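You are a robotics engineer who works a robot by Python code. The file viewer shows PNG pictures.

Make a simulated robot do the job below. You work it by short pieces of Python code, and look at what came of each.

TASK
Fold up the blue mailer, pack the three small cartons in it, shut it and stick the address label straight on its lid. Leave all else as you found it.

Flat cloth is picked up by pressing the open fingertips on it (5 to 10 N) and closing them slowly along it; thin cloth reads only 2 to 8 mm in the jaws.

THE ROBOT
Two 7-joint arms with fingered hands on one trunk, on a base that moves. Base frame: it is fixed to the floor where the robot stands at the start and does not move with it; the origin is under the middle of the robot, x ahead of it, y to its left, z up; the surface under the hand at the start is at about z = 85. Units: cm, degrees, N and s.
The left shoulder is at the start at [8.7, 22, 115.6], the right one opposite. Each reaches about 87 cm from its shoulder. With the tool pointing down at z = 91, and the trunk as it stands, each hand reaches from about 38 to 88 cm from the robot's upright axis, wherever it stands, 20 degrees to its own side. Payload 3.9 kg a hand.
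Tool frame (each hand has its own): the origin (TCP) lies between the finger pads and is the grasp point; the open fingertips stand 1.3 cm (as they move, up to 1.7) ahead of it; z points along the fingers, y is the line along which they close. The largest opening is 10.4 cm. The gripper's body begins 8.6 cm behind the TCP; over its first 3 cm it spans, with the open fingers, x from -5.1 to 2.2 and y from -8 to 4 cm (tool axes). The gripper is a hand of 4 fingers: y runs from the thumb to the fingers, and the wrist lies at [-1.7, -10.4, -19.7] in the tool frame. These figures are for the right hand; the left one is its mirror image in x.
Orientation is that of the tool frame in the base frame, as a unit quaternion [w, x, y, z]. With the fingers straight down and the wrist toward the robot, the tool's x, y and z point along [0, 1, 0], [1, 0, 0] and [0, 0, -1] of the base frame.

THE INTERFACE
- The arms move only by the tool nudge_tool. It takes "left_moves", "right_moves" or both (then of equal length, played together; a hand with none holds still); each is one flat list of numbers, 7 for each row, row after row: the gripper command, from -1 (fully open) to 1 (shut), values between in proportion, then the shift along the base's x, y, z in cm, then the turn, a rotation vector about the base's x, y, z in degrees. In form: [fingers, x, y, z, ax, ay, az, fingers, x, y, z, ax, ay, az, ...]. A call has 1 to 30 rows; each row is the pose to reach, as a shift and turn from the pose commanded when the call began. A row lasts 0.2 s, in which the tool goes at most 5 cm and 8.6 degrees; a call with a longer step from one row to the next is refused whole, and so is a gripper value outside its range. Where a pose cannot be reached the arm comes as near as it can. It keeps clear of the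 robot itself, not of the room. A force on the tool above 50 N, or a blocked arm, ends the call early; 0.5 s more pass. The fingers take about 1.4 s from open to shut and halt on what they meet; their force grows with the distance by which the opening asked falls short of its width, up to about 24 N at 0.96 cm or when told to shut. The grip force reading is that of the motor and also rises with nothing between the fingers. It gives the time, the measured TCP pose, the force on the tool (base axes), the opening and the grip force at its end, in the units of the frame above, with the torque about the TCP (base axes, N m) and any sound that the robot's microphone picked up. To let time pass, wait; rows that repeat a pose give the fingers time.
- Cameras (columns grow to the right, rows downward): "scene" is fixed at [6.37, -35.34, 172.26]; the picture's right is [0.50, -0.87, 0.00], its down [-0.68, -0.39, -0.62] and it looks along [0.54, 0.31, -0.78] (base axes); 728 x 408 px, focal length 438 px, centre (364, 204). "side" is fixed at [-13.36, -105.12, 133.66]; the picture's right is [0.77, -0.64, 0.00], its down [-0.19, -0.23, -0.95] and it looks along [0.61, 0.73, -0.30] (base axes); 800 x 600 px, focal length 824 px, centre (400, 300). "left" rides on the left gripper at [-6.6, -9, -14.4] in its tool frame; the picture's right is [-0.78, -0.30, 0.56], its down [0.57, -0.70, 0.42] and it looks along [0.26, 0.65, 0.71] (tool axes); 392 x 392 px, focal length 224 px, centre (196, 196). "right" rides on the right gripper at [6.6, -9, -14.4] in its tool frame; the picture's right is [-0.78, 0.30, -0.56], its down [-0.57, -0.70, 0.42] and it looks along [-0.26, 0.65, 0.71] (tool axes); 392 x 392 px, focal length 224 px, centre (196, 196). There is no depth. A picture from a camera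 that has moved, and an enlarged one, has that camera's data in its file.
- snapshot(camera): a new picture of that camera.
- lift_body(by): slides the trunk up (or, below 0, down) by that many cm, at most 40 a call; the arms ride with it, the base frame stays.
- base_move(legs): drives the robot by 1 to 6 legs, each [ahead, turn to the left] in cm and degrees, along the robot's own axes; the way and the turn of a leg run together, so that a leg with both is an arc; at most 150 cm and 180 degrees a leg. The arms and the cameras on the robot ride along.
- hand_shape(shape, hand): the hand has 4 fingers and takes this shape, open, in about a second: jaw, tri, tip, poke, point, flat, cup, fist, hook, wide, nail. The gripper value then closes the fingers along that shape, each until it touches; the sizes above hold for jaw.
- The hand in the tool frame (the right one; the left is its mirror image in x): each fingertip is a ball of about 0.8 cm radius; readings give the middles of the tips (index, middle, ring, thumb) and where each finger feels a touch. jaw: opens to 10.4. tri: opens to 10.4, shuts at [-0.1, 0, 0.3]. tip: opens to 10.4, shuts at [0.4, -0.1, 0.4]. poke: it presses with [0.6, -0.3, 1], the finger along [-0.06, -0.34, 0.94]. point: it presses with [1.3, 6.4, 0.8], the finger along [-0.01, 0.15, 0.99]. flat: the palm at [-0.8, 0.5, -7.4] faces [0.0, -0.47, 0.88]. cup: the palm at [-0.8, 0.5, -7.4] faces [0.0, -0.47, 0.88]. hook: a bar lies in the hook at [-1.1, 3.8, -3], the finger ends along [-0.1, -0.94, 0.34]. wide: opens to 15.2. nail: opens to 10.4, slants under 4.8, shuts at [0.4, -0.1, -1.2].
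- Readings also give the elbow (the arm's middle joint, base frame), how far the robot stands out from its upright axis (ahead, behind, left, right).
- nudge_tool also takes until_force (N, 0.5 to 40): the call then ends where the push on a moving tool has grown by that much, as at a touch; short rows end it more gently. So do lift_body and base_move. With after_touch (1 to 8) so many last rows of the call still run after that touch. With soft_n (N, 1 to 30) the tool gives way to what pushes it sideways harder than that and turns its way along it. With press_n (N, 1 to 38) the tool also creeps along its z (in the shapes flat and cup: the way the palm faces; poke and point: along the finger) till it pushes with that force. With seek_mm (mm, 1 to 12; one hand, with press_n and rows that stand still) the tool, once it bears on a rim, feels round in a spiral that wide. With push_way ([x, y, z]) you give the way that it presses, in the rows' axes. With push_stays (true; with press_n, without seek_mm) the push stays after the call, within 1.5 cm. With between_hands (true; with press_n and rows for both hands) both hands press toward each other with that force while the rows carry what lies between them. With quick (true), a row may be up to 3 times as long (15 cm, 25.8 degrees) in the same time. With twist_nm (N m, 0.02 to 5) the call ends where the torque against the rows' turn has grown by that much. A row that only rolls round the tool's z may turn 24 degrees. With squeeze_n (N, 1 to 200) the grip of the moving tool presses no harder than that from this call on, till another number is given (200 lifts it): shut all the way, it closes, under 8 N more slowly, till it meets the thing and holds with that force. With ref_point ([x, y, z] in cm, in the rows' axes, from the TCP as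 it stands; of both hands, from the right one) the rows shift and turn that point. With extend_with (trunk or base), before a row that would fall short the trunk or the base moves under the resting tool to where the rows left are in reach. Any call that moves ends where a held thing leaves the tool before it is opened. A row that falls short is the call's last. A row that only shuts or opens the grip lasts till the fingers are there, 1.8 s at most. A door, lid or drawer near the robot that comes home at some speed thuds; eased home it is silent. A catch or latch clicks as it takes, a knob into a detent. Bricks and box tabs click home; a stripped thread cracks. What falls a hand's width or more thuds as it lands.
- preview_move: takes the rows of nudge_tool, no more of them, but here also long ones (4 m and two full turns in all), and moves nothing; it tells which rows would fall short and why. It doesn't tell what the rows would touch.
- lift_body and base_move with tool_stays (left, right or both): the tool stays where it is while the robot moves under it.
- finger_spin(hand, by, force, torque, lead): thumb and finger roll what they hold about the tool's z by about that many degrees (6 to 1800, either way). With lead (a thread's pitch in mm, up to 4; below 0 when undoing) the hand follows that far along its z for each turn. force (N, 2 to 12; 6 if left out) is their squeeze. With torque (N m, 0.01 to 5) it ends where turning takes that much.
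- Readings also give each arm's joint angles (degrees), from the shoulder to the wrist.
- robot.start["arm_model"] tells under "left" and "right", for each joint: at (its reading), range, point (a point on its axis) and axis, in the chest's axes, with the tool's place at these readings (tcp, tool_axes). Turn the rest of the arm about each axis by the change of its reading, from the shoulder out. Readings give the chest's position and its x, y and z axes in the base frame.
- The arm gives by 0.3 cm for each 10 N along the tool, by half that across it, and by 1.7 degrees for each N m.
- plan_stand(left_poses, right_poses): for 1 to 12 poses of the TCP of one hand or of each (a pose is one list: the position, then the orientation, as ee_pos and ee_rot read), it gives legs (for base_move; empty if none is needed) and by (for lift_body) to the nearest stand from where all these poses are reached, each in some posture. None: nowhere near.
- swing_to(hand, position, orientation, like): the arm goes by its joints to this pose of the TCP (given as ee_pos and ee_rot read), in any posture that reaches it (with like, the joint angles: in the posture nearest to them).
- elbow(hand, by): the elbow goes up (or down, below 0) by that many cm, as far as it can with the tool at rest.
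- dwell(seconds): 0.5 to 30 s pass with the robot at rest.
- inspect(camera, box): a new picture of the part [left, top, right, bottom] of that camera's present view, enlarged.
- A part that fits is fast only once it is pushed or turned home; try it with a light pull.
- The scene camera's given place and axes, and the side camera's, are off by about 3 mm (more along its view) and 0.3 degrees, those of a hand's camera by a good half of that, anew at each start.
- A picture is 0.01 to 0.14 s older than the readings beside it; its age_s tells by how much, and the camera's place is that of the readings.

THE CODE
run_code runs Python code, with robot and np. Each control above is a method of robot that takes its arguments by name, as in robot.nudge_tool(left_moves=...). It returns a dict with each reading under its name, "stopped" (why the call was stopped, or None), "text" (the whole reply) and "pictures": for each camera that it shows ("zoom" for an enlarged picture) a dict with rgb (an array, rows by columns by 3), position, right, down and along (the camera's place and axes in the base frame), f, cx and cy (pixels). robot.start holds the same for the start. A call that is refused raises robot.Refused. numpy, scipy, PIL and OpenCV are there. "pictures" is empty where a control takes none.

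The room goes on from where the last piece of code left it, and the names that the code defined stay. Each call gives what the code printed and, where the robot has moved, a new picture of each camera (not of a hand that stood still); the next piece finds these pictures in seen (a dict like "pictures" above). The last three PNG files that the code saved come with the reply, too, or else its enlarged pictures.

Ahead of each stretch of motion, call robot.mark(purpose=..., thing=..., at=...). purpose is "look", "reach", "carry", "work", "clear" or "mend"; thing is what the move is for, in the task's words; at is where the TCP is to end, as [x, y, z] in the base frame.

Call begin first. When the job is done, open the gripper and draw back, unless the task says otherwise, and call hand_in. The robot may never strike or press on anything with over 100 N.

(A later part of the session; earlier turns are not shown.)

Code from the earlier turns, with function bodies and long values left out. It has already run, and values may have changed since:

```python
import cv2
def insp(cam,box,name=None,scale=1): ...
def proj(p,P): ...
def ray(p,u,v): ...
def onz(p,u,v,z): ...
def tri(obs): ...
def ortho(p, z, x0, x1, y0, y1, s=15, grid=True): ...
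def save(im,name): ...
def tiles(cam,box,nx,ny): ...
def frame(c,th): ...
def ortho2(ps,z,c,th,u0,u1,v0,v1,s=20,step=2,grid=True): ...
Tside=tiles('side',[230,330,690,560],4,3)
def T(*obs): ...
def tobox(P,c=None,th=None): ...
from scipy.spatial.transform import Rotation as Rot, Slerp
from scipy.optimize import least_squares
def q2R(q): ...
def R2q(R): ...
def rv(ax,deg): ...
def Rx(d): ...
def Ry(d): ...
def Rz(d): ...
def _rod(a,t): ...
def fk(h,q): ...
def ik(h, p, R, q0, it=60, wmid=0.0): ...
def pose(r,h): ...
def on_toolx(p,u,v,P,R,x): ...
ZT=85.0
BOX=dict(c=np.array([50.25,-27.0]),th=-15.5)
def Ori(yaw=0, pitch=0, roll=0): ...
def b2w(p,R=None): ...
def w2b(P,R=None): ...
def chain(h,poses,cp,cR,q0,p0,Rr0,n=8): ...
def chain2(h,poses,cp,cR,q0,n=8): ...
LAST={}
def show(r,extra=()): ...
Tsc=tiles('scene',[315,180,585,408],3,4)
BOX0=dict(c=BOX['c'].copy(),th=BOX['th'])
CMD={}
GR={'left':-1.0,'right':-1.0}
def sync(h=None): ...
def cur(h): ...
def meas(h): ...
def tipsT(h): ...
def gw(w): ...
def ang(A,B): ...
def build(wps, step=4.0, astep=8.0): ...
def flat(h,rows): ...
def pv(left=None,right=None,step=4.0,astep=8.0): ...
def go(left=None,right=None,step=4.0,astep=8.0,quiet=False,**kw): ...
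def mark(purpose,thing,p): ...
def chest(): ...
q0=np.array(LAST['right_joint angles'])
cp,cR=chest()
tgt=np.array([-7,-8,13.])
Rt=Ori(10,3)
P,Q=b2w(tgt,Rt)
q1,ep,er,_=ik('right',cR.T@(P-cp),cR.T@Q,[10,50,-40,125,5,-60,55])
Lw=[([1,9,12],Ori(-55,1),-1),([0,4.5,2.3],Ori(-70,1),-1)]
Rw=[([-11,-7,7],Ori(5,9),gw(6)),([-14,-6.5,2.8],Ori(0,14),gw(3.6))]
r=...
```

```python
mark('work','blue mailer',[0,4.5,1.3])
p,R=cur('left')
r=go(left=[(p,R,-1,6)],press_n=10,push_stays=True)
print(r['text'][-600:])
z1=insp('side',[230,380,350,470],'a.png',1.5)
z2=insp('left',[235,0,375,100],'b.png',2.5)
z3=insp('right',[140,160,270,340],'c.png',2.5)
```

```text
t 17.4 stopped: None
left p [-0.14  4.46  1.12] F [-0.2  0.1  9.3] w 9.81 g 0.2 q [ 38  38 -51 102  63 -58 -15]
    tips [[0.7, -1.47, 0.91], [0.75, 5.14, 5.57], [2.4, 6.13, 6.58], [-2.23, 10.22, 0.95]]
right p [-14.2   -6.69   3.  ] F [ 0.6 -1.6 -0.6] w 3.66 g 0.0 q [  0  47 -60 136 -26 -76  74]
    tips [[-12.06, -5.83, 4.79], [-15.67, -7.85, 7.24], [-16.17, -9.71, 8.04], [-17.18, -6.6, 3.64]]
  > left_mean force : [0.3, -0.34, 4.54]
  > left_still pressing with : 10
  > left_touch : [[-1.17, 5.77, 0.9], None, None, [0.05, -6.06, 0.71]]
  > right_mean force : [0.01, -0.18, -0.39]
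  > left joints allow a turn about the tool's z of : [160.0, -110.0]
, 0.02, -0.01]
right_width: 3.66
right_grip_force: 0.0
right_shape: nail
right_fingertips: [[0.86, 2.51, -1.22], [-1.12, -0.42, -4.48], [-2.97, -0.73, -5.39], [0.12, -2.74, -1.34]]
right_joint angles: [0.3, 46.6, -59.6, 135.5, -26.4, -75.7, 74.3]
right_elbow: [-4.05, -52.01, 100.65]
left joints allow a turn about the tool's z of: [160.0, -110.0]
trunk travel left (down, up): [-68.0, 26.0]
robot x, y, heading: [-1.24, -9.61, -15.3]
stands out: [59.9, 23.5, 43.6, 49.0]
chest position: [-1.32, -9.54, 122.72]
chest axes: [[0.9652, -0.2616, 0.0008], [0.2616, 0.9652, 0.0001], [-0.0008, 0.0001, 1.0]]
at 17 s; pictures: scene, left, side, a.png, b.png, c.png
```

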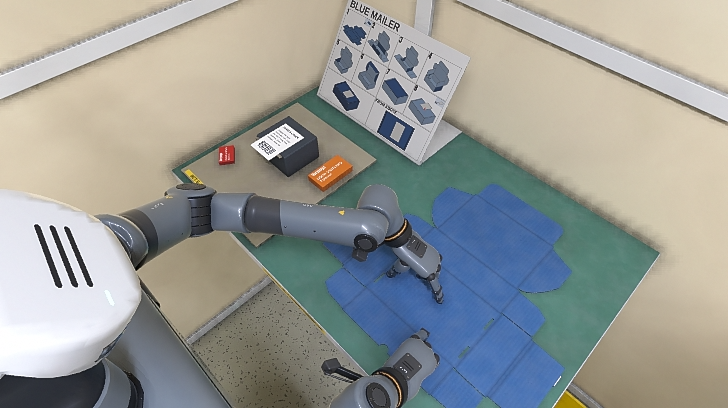

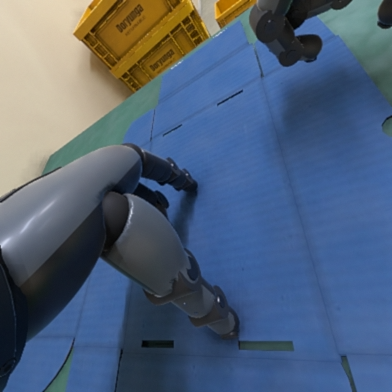

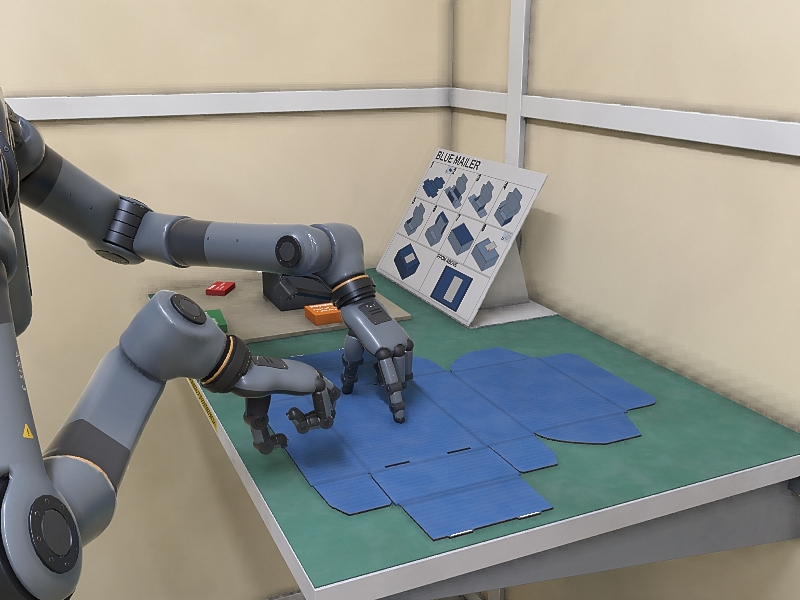

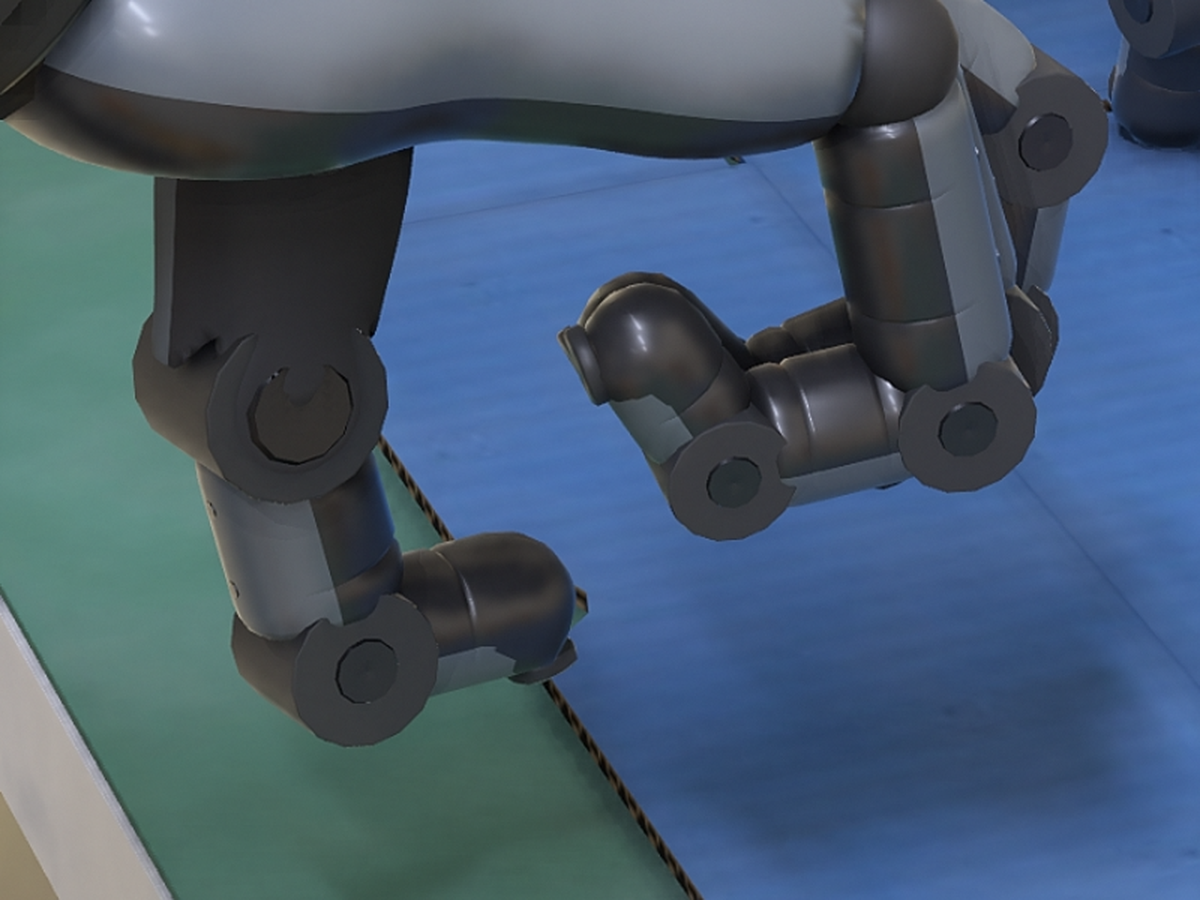

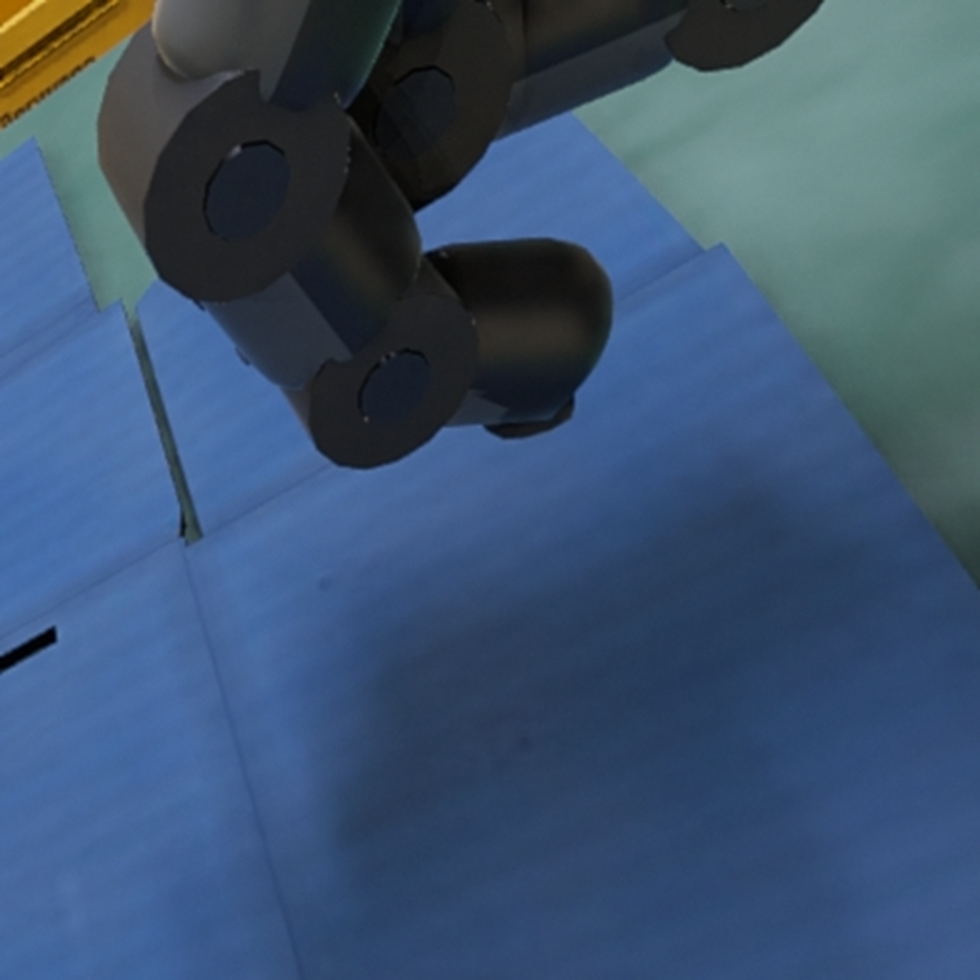

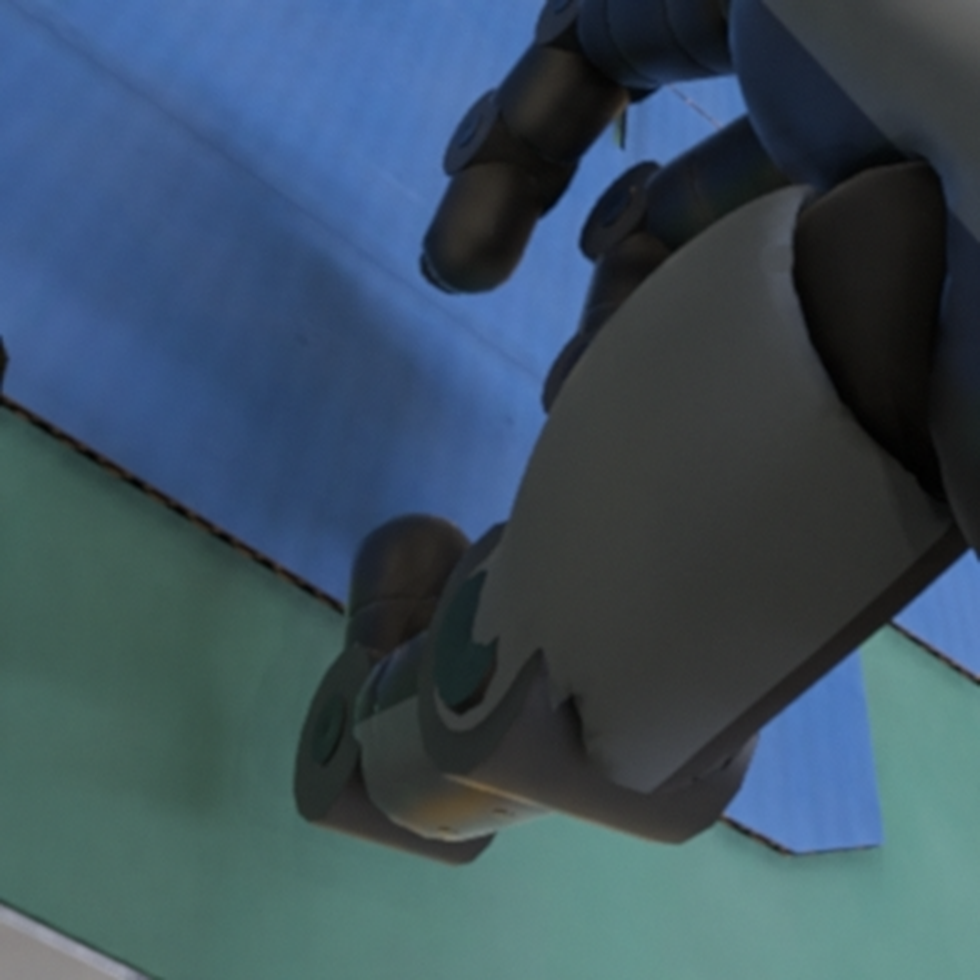

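```python
PR,RR=pose(LAST,'right')
print('tip proj',proj(z1,PR+RR@tipsT('right')[3])*1.5, 'ring',proj(z1,PR+RR@tipsT('right')[2])*1.5,'idx in left',proj(z2,PR+RR@tipsT('right')[0])*2.5)
for n,u,v,x in [('ip_face',367,670,-0.85),('ip_bottom',357,746,-0.85),('ip_top',385,594,-0.85),('mcp_face',302,415,-1.05),('nail_front_near',577,657,-0.3),('nail_rear_near',522,684,-0.45),('ball_front',575,600,0.12),('ball_top',497,532,0.12),('ball_c',507,603,0.12)]:
    t=on_toolx(z1,u/1.5,v/1.5,PR,RR,x);print(n,np.round(t,2),np.round(w2b(PR+RR@t),2))
for n,u,v,x in [('dip_face',395,385,1.65),('dip_bot',360,468,1.65),('nail_front',574,410,1.2),('nail_rear',495,433,1.35),('ball_c',530,320,0.86),('pip_face',246,190,1.8)]:
    t=on_toolx(z2,u/2.5,v/2.5,PR,RR,x);print(n,np.round(t,2),np.round(w2b(PR+RR@t),2))
z4=insp('side',[245,420,300,462],'a.png',1.5)
z5=insp('left',[355,0,392,55],'b.png',2)
```

```text
tip proj [495.37182976 604.80033769] ring [642.71011137 353.92926117] idx in left [564.15872721 271.88600843]
ip_face [-0.85 -4.53 -1.8 ] [-19.02  -7.59   3.66]
ip_bottom [-0.85 -4.91 -0.92] [-19.18  -7.58   2.71]
ip_top [-0.85 -4.05 -2.63] [-18.76  -7.59   4.58]
mcp_face [-1.05 -4.32 -5.34] [-19.67  -7.82   7.14]
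nail_front_near [-0.3  -2.09 -0.49] [-16.34  -7.01   2.97]
nail_rear_near [-0.45 -2.82 -0.55] [-17.06  -7.17   2.85]
ball_front [ 0.12 -1.84 -0.97] [-16.21  -6.59   3.5 ]
ball_top [ 0.12 -2.46 -2.24] [-17.12  -6.61   4.58]
ball_c [ 0.12 -2.61 -1.3 ] [-17.04  -6.6    3.64]
dip_face [ 1.65  4.2  -1.18] [-10.42  -5.03   5.17]
dip_bot [ 1.65  4.53 -0.48] [-9.93 -5.02  4.56]
nail_front [ 1.2   2.43 -0.04] [-11.86  -5.48   3.63]
nail_rear [ 1.35  3.2  -0.18] [-11.15  -5.32   3.95]
ball_c [ 0.86  2.79 -0.88] [-11.71  -5.82   4.53]
pip_face [ 1.8   5.42 -3.4 ] [-9.77 -4.89  7.61]
at 17 s; pictures: a.png, b.png
```

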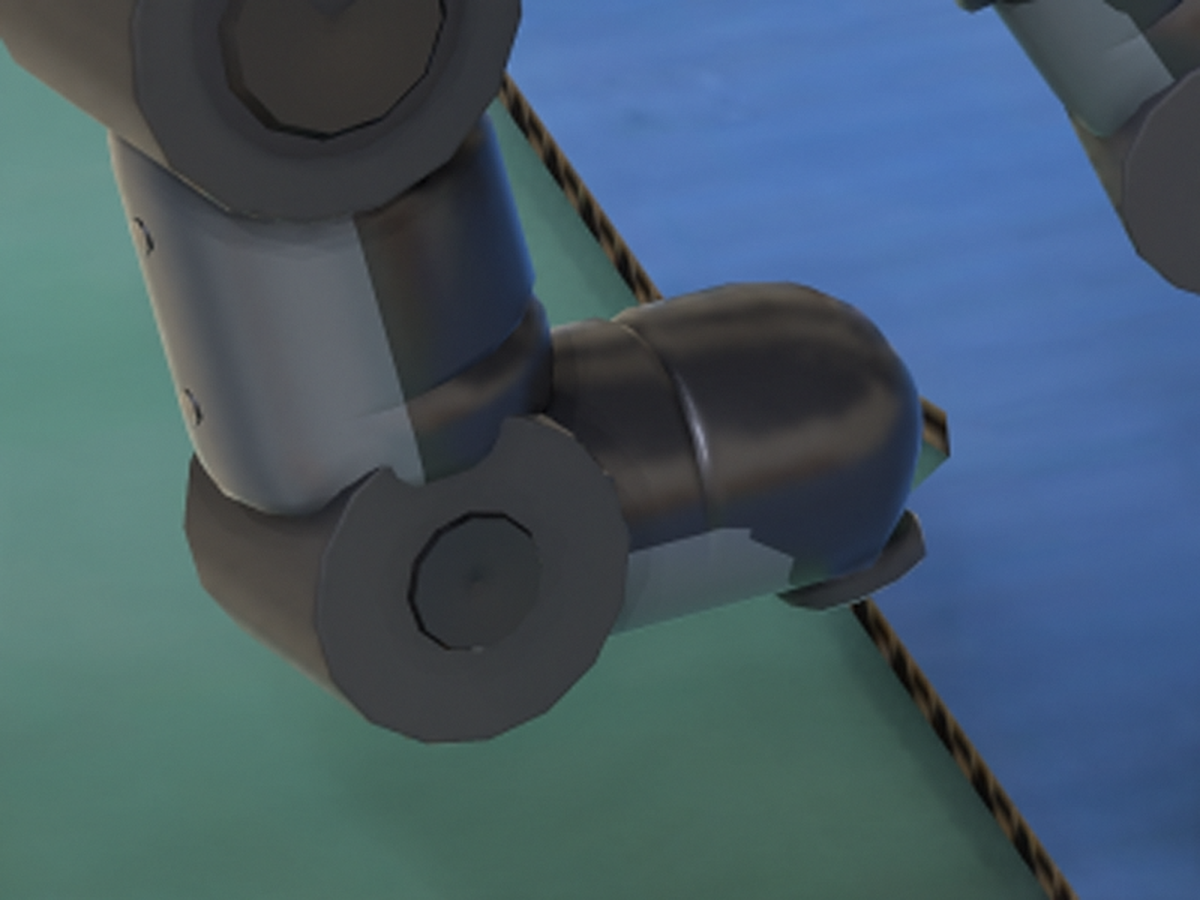

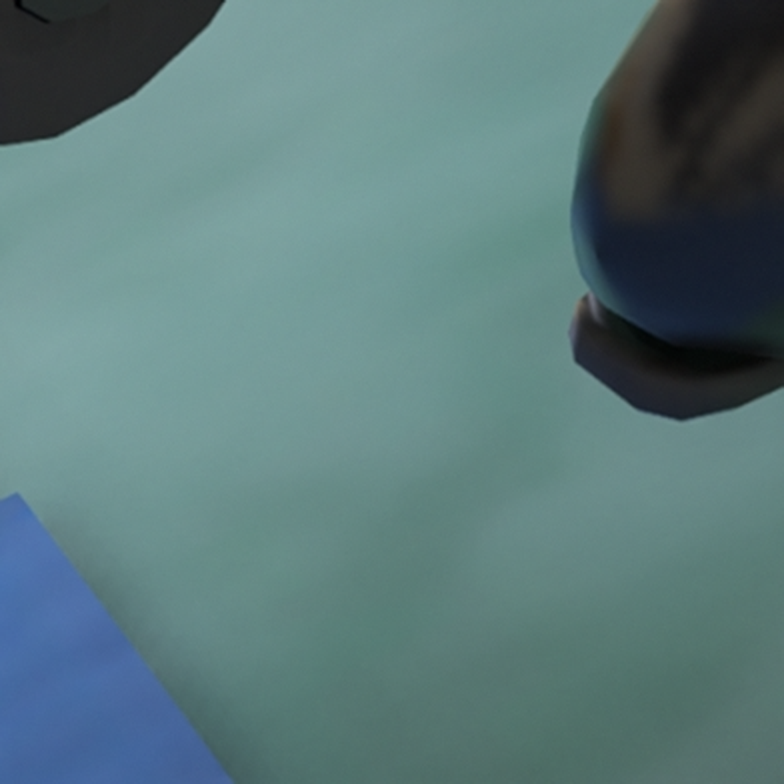

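```python
cB=tuple(BOX['c'])
TR=tiles('right',[0,60,280,392],3,3)
TL=tiles('left',[100,0,392,392],3,4)
save(ortho2(TR,85.3,cB,BOX['th'],-19,10,-16,16,36,step=1),'a.png')
save(ortho2(TL,85.3,cB,BOX['th'],-19,10,-16,16,36,step=1),'b.png')
```

```text
at 17 s; pictures: a.png, b.png
```

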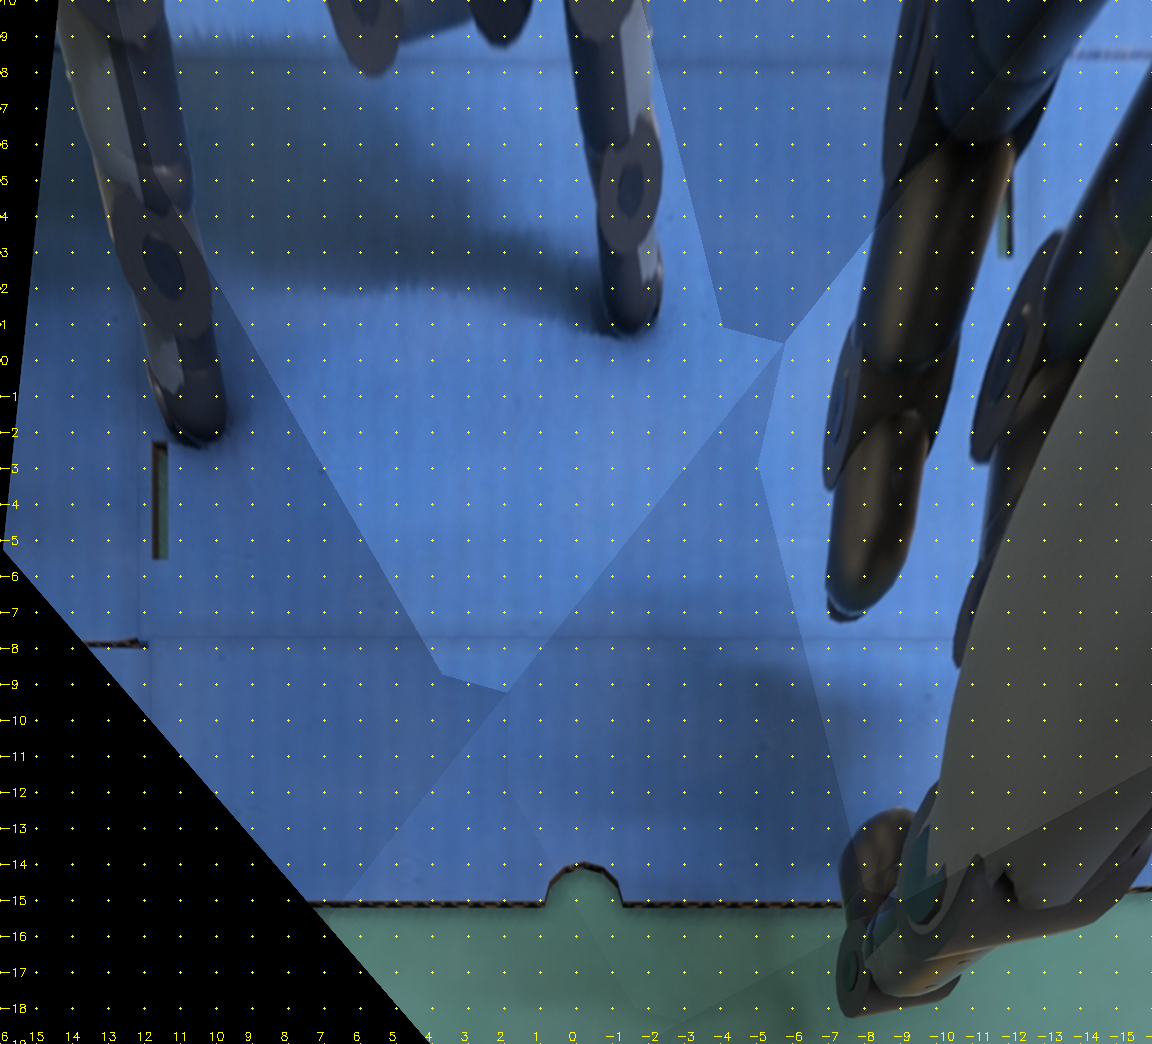

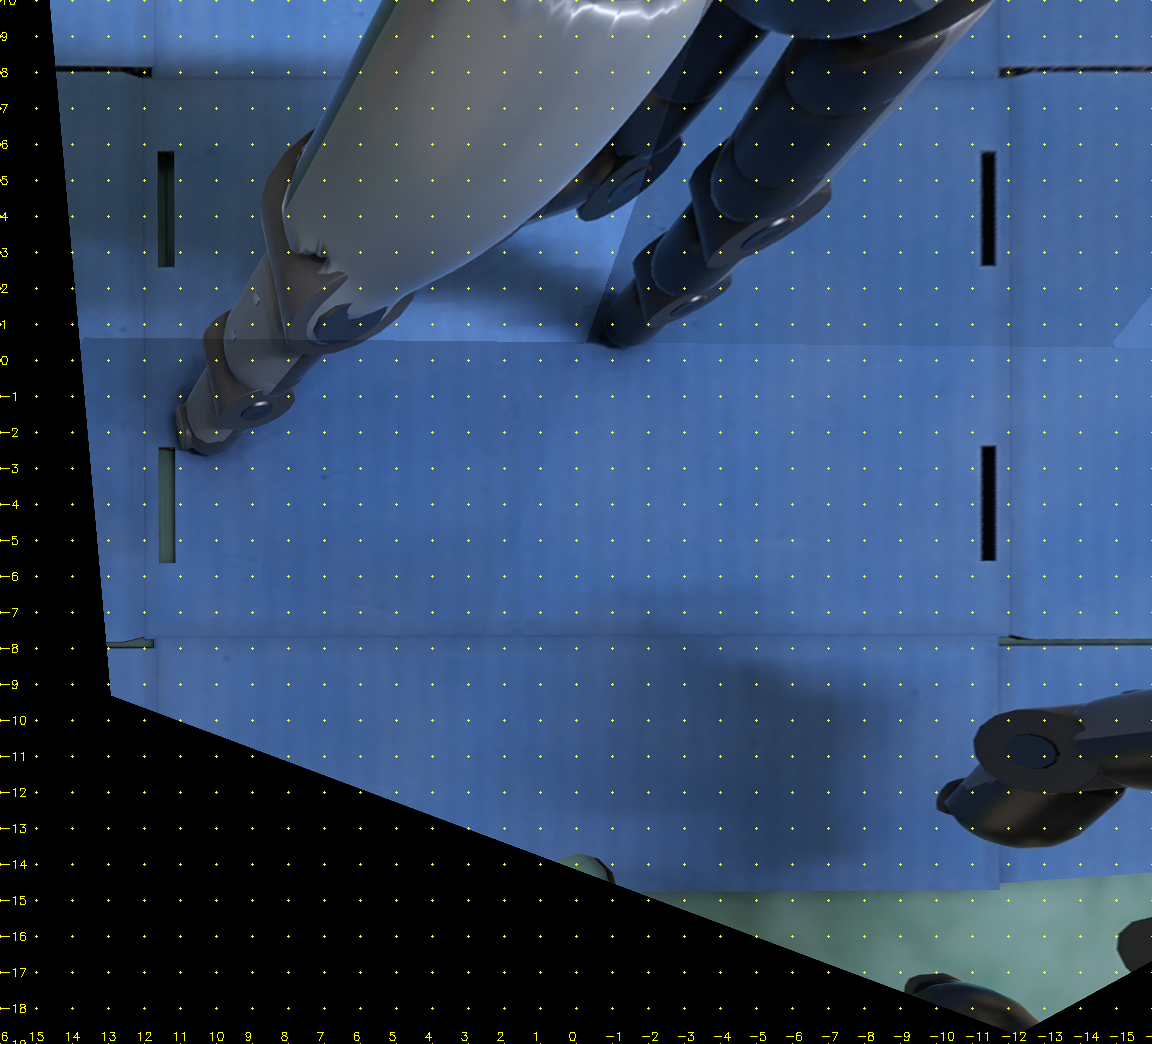

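```python
def at(tip,R,t): return np.asarray(tip,float)-R@np.asarray(t,float)
TH=tipsT('right')[3].copy()
Rn=Ori(0,8)
mark('reach','blue mailer',at([-15.7,-6.5,0.83],Rn,TH))
r=go(right=[(at([-16.7,-6.5,1.2],Rn,TH),Rn,None,2)])
p,R=cur('right')
r=go(right=[(p,R,None,2),(p+[0.95,0,0],R,None,5),(p+[0.95,0,0],R,None,2)],press_n=2.5,push_way=[0,0,-1])
z4=insp('side',[245,425,315,477],'a.png',1.5)
```

```text
t 18.3 stopped: None
left p [-0.13  4.43  1.13] F [ 1.5 -1.9  8.8] w 9.8 g 0.0 q [ 38  38 -51 102  63 -58 -15]
    tips [[0.69, -1.32, 0.92], [0.75, 5.12, 5.58], [2.4, 6.11, 6.58], [-2.22, 10.19, 0.94]]
right p [-13.75  -6.74   0.45] F [0.1 0.3 0.4] w 3.69 g 0.1 q [  2  45 -58 132 -19 -76  72]
    tips [[-11.43, -5.88, 2.0], [-14.77, -7.88, 4.83], [-15.2, -9.73, 5.68], [-16.65, -6.63, 1.41]]
  > left_still pressing with : 10
  > left_touch : [[-1.16, 5.76, 0.86], None, None, [0.03, -6.07, 0.71]]
  > right joints allow a turn about the tool's z of : [80.0, -330.0]
t 21.0 stopped: None
left p [-0.15  4.32  1.32] F [-0.3 -0.6  9.9] w 8.77 g 0.2 q [ 38  38 -50 102  63 -57 -15]
    tips [[0.54, -0.72, 0.92], [0.71, 5.05, 5.77], [2.35, 6.05, 6.77], [-2.15, 9.77, 1.07]]
right p [-13.24  -6.75  -0.14] F [-4.2 -1.1  1.9] w 3.72 g 0.0 q [  2  44 -58 131 -18 -76  72]
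    tips [[-10.92, -5.89, 1.41], [-14.25, -7.9, 4.24], [-14.68, -9.75, 5.09], [-16.21, -6.73, 0.76]]
  > left_mean force : [0.44, -0.27, 10.4]
  > left_still pressing with : 10
  > left_touch : [[-1.56, 5.45, 1.1], None, None, [-0.29, -6.41, 0.75]]
  > right_mean force : [-4.01, 0.98, 3.09]
  > right_touch : [None, None, None, [-0.34, -2.33, -0.48]]
  > right joints allow a turn about the tool's z of : [80.0, -330.0]
at 22 s; pictures: scene, right, left, side, a.png
```

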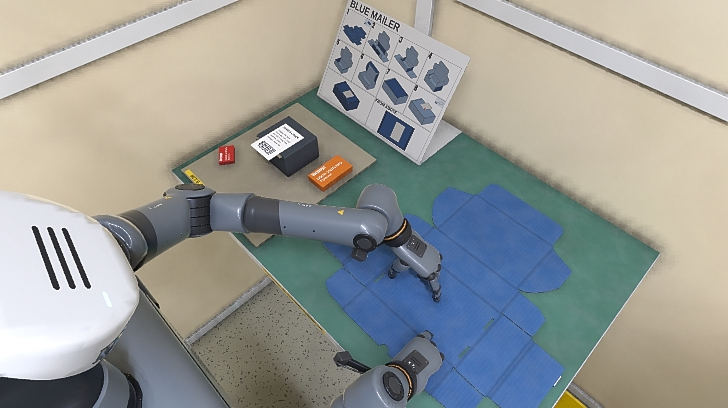

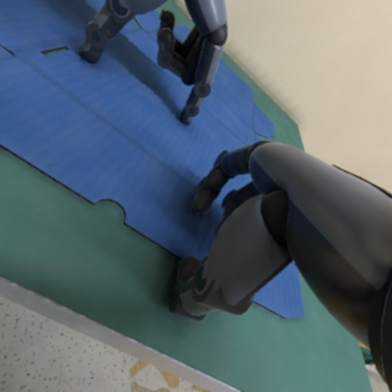

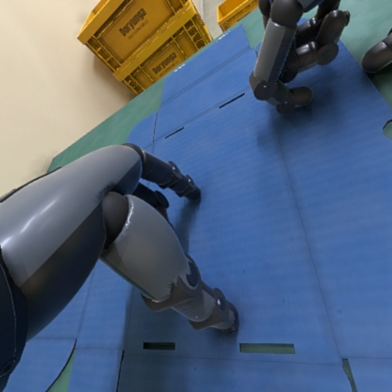

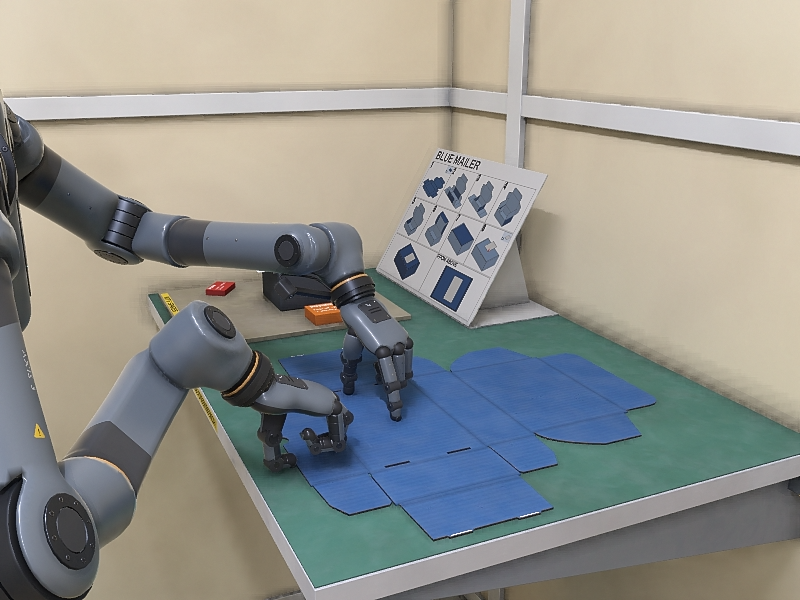

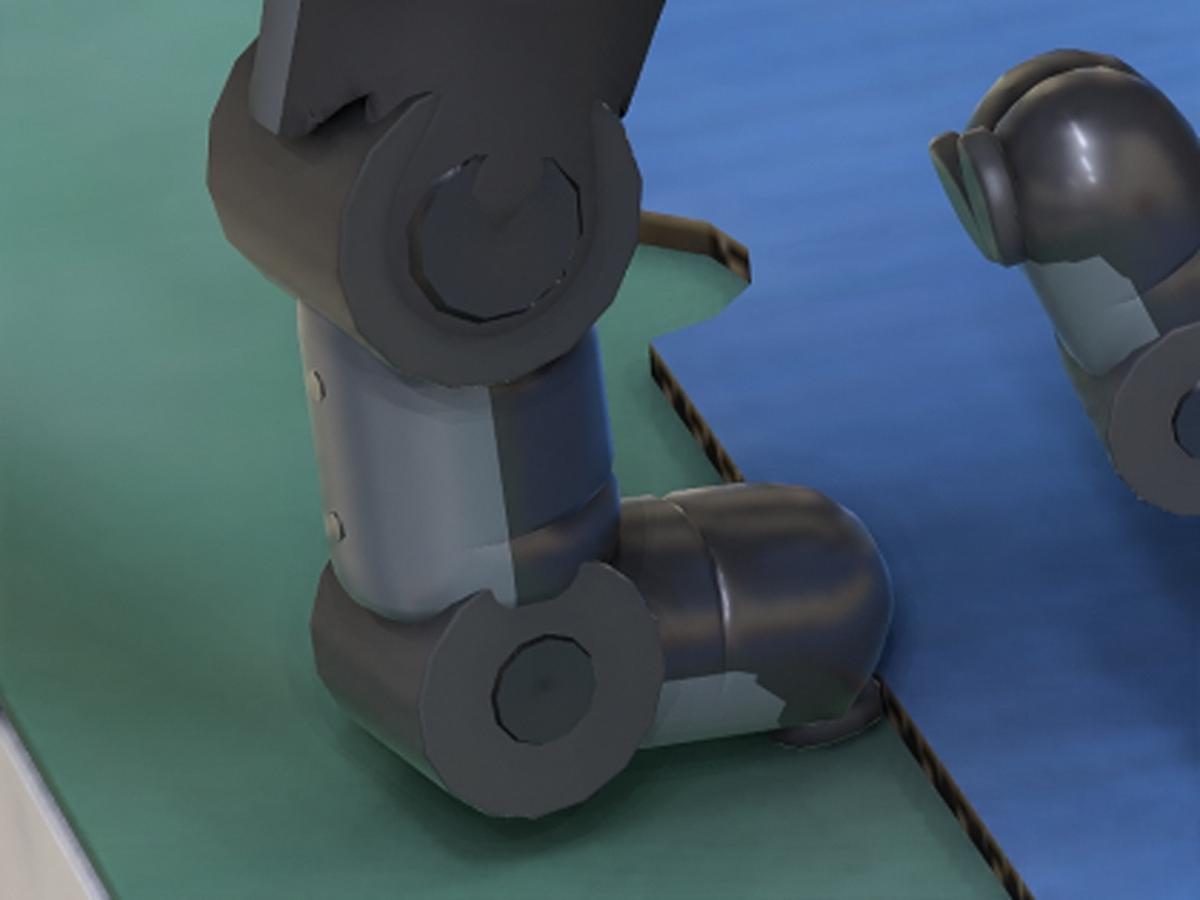

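```python
NT=TH+np.array([0,0.57,0.74])   # nail front in the tool frame
CMD['right']=b2w(at([-15.75,-6.5,0.55],Rn,TH),Rn)
print('nail now (commanded)',cur('right')[0]+Rn@NT)
HF=np.array([-7.8,0,0.15])
def arcF(phi,r,v): return np.array([HF[0]-r*np.cos(np.radians(phi)),v,HF[2]+r*np.sin(np.radians(phi))])
W=[]
for phi,r_,pit in ((0,6.95,8),(3,6.95,8),(7,6.95,8),(12,6.95,9),(18,6.95,10),(25,6.95,12),(32,6.95,14),(40,6.95,16)):
    R=Ori(0,pit);W.append((at(arcF(phi,r_,-6.5)+[0,0,-0.15 if phi==0 else 0],R,NT),R,None,2 if phi==0 else 1))
mark('work','blue mailer',W[-1][0])
r=pv(right=W)
if 'every row' in r['text']: r=go(right=W)
z4=insp('side',[235,370,355,490],'a.png',1.5)
```

```text
nail now (commanded) [-15.08255911  -6.5         -0.1034697 ]
9 rows: every row is in reach
t 25.9 stopped: None
left p [-0.17  4.48  1.36] F [ 1.   2.  10.1] w 8.56 g 0.1 q [ 38  38 -50 102  63 -58 -15]
    tips [[0.43, -0.42, 0.91], [0.7, 5.2, 5.81], [2.34, 6.21, 6.81], [-2.14, 9.72, 1.09]]
right p [-10.9  -6.8   5. ] F [ 0.1 -0.5  0.4] w 3.71 g 0.0 q [  3  45 -56 134 -23 -76  72]
    tips [[-8.83, -5.93, 6.87], [-12.53, -7.93, 9.19], [-13.07, -9.78, 9.98], [-13.85, -6.83, 5.49]]
  > left_still pressing with : 10
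  > left_touch : [[-1.44, 5.24, 1.19], None, None, [-0.47, -6.19, 0.87]]
  > right joints allow a turn about the tool's z of : [80.0, -330.0]
at 27 s; pictures: scene, right, left, side, a.png
```

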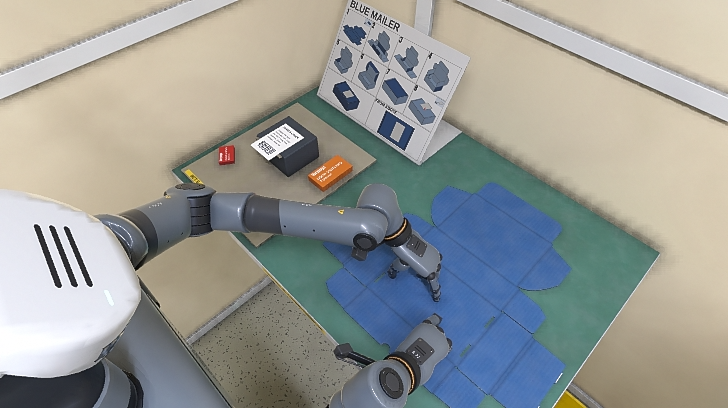

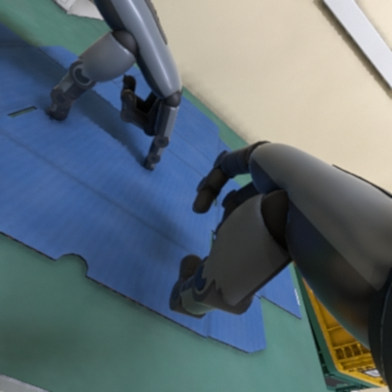

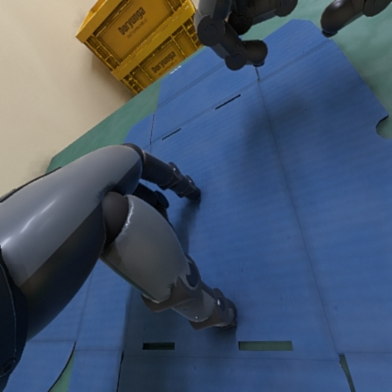

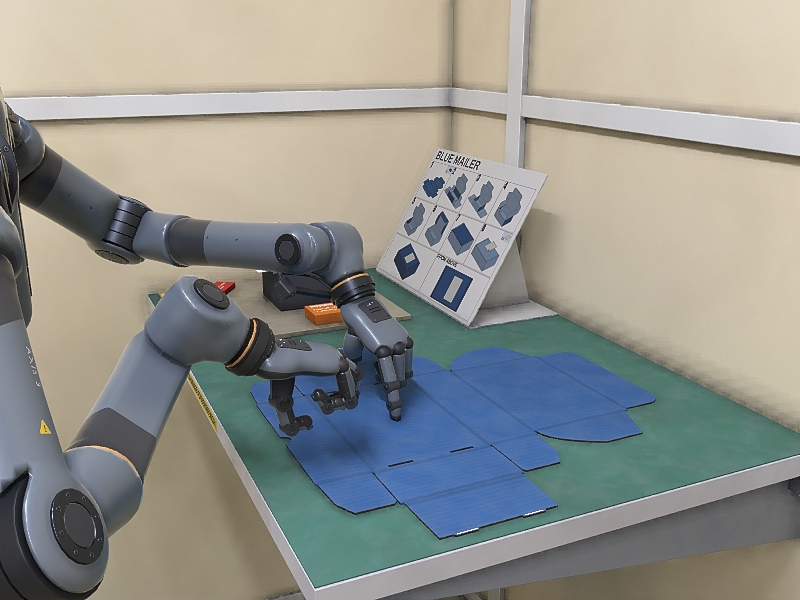

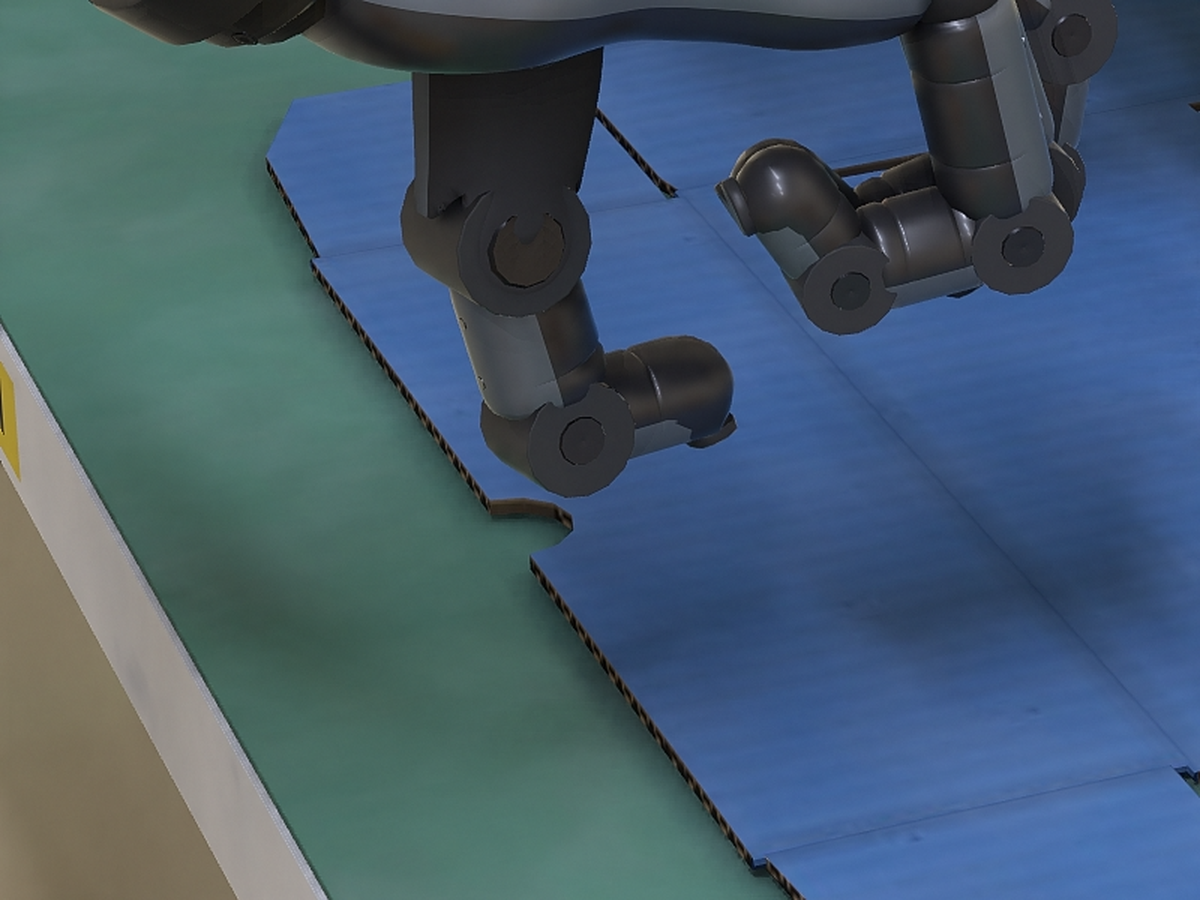

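```python
TK=0.3
def mir(P): return [(a,-b) for a,b in P]
def mu(P): return [(-a,b) for a,b in P]
notch=[(-15.3+1.1*np.sin(t),1.1*np.cos(t)) for t in np.linspace(0,np.pi,7)]
ear=[(8.3,12.08),(15.1,12.08),(14.75,17.0),(13.5,19.6),(8.7,19.6),(8.3,19.2)]
flap=[(15.6,11.3),(30.15,11.3),(27.95,17.7),(22.15,17.7),(20.2,16.6),(18.6,15.5),(17.25,14.4),(16.3,13.4),(15.75,12.3)]
outer=[(-7.95,12.35),(7.95,12.35),(8.1,13.0),(8.1,19.75),(-8.1,19.75),(-8.1,13.0)]
rim=[(-7.7,19.75),(7.7,19.75),(7.7,20.42),(-7.7,20.42)]
inner=[(-7.7,20.42),(7.7,20.42),(7.4,27.55),(5.7,27.55),(5.5,27.85),(2.9,27.85),(2.7,27.55),(-2.7,27.55),(-2.9,27.85),(-5.5,27.85),(-5.7,27.55),(-7.4,27.55)]
tuck=[(30.85,-10.85),(30.85,10.85),(35.5,10.85),(36.95,10.25),(37.55,8.8),(37.55,-8.8),(36.95,-10.25),(35.5,-10.85)]
# name: parent, outline, hinge point, hinge axis (positive = fold up)
PAN={'base':(None,[(-7.95,-12.35),(7.95,-12.35),(7.95,12.35),(-7.95,12.35)],None,None),
'F':('base',[(-7.95,-12.08),(-7.95,12.08),(-15.3,12.08)]+notch+[(-15.3,-12.08)],(-7.95,0),(0,1,0)),
'B':('base',[(7.95,-12.08),(7.95,12.08),(15.35,12.08),(15.35,-12.08)],(7.95,0),(0,-1,0)),
'FL':('F',mu(ear),(0,12.08),(1,0,0)),'FR':('F',mir(mu(ear)),(0,-12.08),(-1,0,0)),
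'BL':('B',ear,(0,12.08),(1,0,0)),'BR':('B',mir(ear),(0,-12.08),(-1,0,0)),
'lid':('B',[(15.35,-11.3),(15.35,11.3),(30.85,11.3),(30.85,-11.3)],(15.35,0),(0,-1,0)),
'DL':('lid',flap,(0,11.3),(1,0,0)),'DR':('lid',mir(flap),(0,-11.3),(-1,0,0)),
'T':('lid',tuck,(30.85,0),(0,-1,0)),
'L':('base',outer,(0,12.35),(1,0,0)),'Lr':('L',rim,(0,19.75),(1,0,0)),'Li':('Lr',inner,(0,20.42),(1,0,0)),
'R':('base',mir(outer),(0,-12.35),(-1,0,0)),'Rr':('R',mir(rim),(0,-19.75),(-1,0,0)),'Ri':('Rr',mir(inner),(0,-20.42),(-1,0,0))}
SLOTS=[[(a*2.55,b*11.5),(a*5.85,b*11.5),(a*5.85,b*11.95),(a*2.55,b*11.95)] for a in(1,-1) for b in(1,-1)]
HZ=0.15
def xf(st):
    # st: angles by panel + du,dv,dth(,dz,rx,ry) in the present box frame -> {panel:(R,t)}
    Rb=Rz(st.get('dth',0))@Rx(st.get('rx',0))@Ry(st.get('ry',0))
    X={'base':(Rb,np.array([st.get('du',0),st.get('dv',0),st.get('dz',0)],float))}
    for n,(par,ol,hp,ax) in PAN.items():
        if par is None: continue
        Rp_,tp=X[par];Rh=rv(ax,st.get(n,0)) if st.get(n,0) else np.eye(3);h=np.array([hp[0],hp[1],HZ])
        X[n]=(Rp_@Rh,tp+Rp_@(h-Rh@h))
    return X
def ppt(st,n,a,b,z=HZ,X=None):
    R,t=(X or xf(st))[n];return R@np.array([a,b,z])+t
def b2wN(p): return np.asarray(p)@Rz(BOX['th']).T+np.array([*BOX['c'],ZT])
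CAL={}
def cal(p,cam):
    # apply the fitted correction of a camera (own axes) to a picture dict
    if cam not in CAL: return p
    c=CAL[cam];M=np.array([p['right'],p['down'],p['along']]).T
    M2=M@Rot.from_rotvec(np.radians(c[3:])).as_matrix()
    q=dict(p);q['position']=p['position']+M@c[:3];q['right'],q['down'],q['along']=M2.T
    return q
def draw(p,st,scale=1.0,panels=None,zs=(TK,),col=(255,255,0)):
    im=cv2.resize(np.ascontiguousarray(p['rgb']),None,fx=scale,fy=scale,interpolation=cv2.INTER_CUBIC)
    X=xf(st)
    items=[(n,PAN[n][1]) for n in (panels or PAN)]+[('base',s) for s in SLOTS]
    for n,ol in items:
        R,t=X[n]
        for z in zs:
            P=b2wN(np.array([[a,b,z] for a,b in ol])@R.T+t)
            if ((P-p['position'])@p['along']).min()<1: continue
            uv=proj(p,P)*scale-0.5
            cv2.polylines(im,[np.round(uv*16).astype(np.int32)],True,col,1,cv2.LINE_AA,4)
    return im
ST={}
Tsc2=tiles('scene',[315,180,585,408],3,4)
Tsd2=tiles('side',[230,330,690,560],4,3)
def blue(im):
    f=im.astype(np.float32)+1;return cv2.GaussianBlur(np.clip((f[...,2]-f[...,1])/(f[...,2]+f[...,1]),-0.1,0.2),(0,0),1.5)
def shift(T0,T1,box0):
    A=blue(ortho2(T0,85.3,tuple(box0['c']),box0['th'],-20,40,-29,30,10,grid=False))
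    im1=ortho2(T1,85.3,tuple(BOX['c']),BOX['th'],-20,40,-29,30,10,grid=False);B=blue(im1)
    im0=ortho2(T0,85.3,tuple(box0['c']),box0['th'],-20,40,-29,30,10,grid=False)
    def ok(im):
        h=cv2.cvtColor(im,cv2.COLOR_RGB2HSV);return cv2.erode(((h[...,1]>75)&(h[...,2]>60)).astype(np.uint8),np.ones((5,5),np.uint8))
    from scipy.ndimage import map_coordinates as mc
    g=np.hypot(cv2.Sobel(A,cv2.CV_32F,1,0),cv2.Sobel(A,cv2.CV_32F,0,1))
    rr,cc=np.nonzero(cv2.dilate((g>0.15).astype(np.uint8),np.ones((7,7),np.uint8))&ok(im0))
    u=40-(rr+.5)/10;v=30-(cc+.5)/10;o1=ok(im1).astype(np.float32)
    def res(x):
        a=np.radians(x[2]);u2=x[0]+u*np.cos(a)-v*np.sin(a);v2=x[1]+u*np.sin(a)+v*np.cos(a)
        co=[(40-u2)*10-.5,(30-v2)*10-.5]
        return (mc(B,co,order=1,mode='nearest')-A[rr,cc])*mc(o1,[rr,cc],order=0)
    return least_squares(res,[0.01,0.01,0.01],loss='soft_l1',f_scale=0.03,diff_step=None,x_scale=[1,1,2]).x
print(shift(Tsc,Tsc2,BOX0),shift(Tside,Tsd2,BOX0))
save(ortho2(Tsc2,85.3,tuple(BOX['c']),BOX['th'],-22,40,-31,30,18),'a.png')
```

```text
[0.30033594 0.06335632 0.82701946] [0.2808998  0.08600618 0.80761035]
at 43 s; pictures: a.png
```

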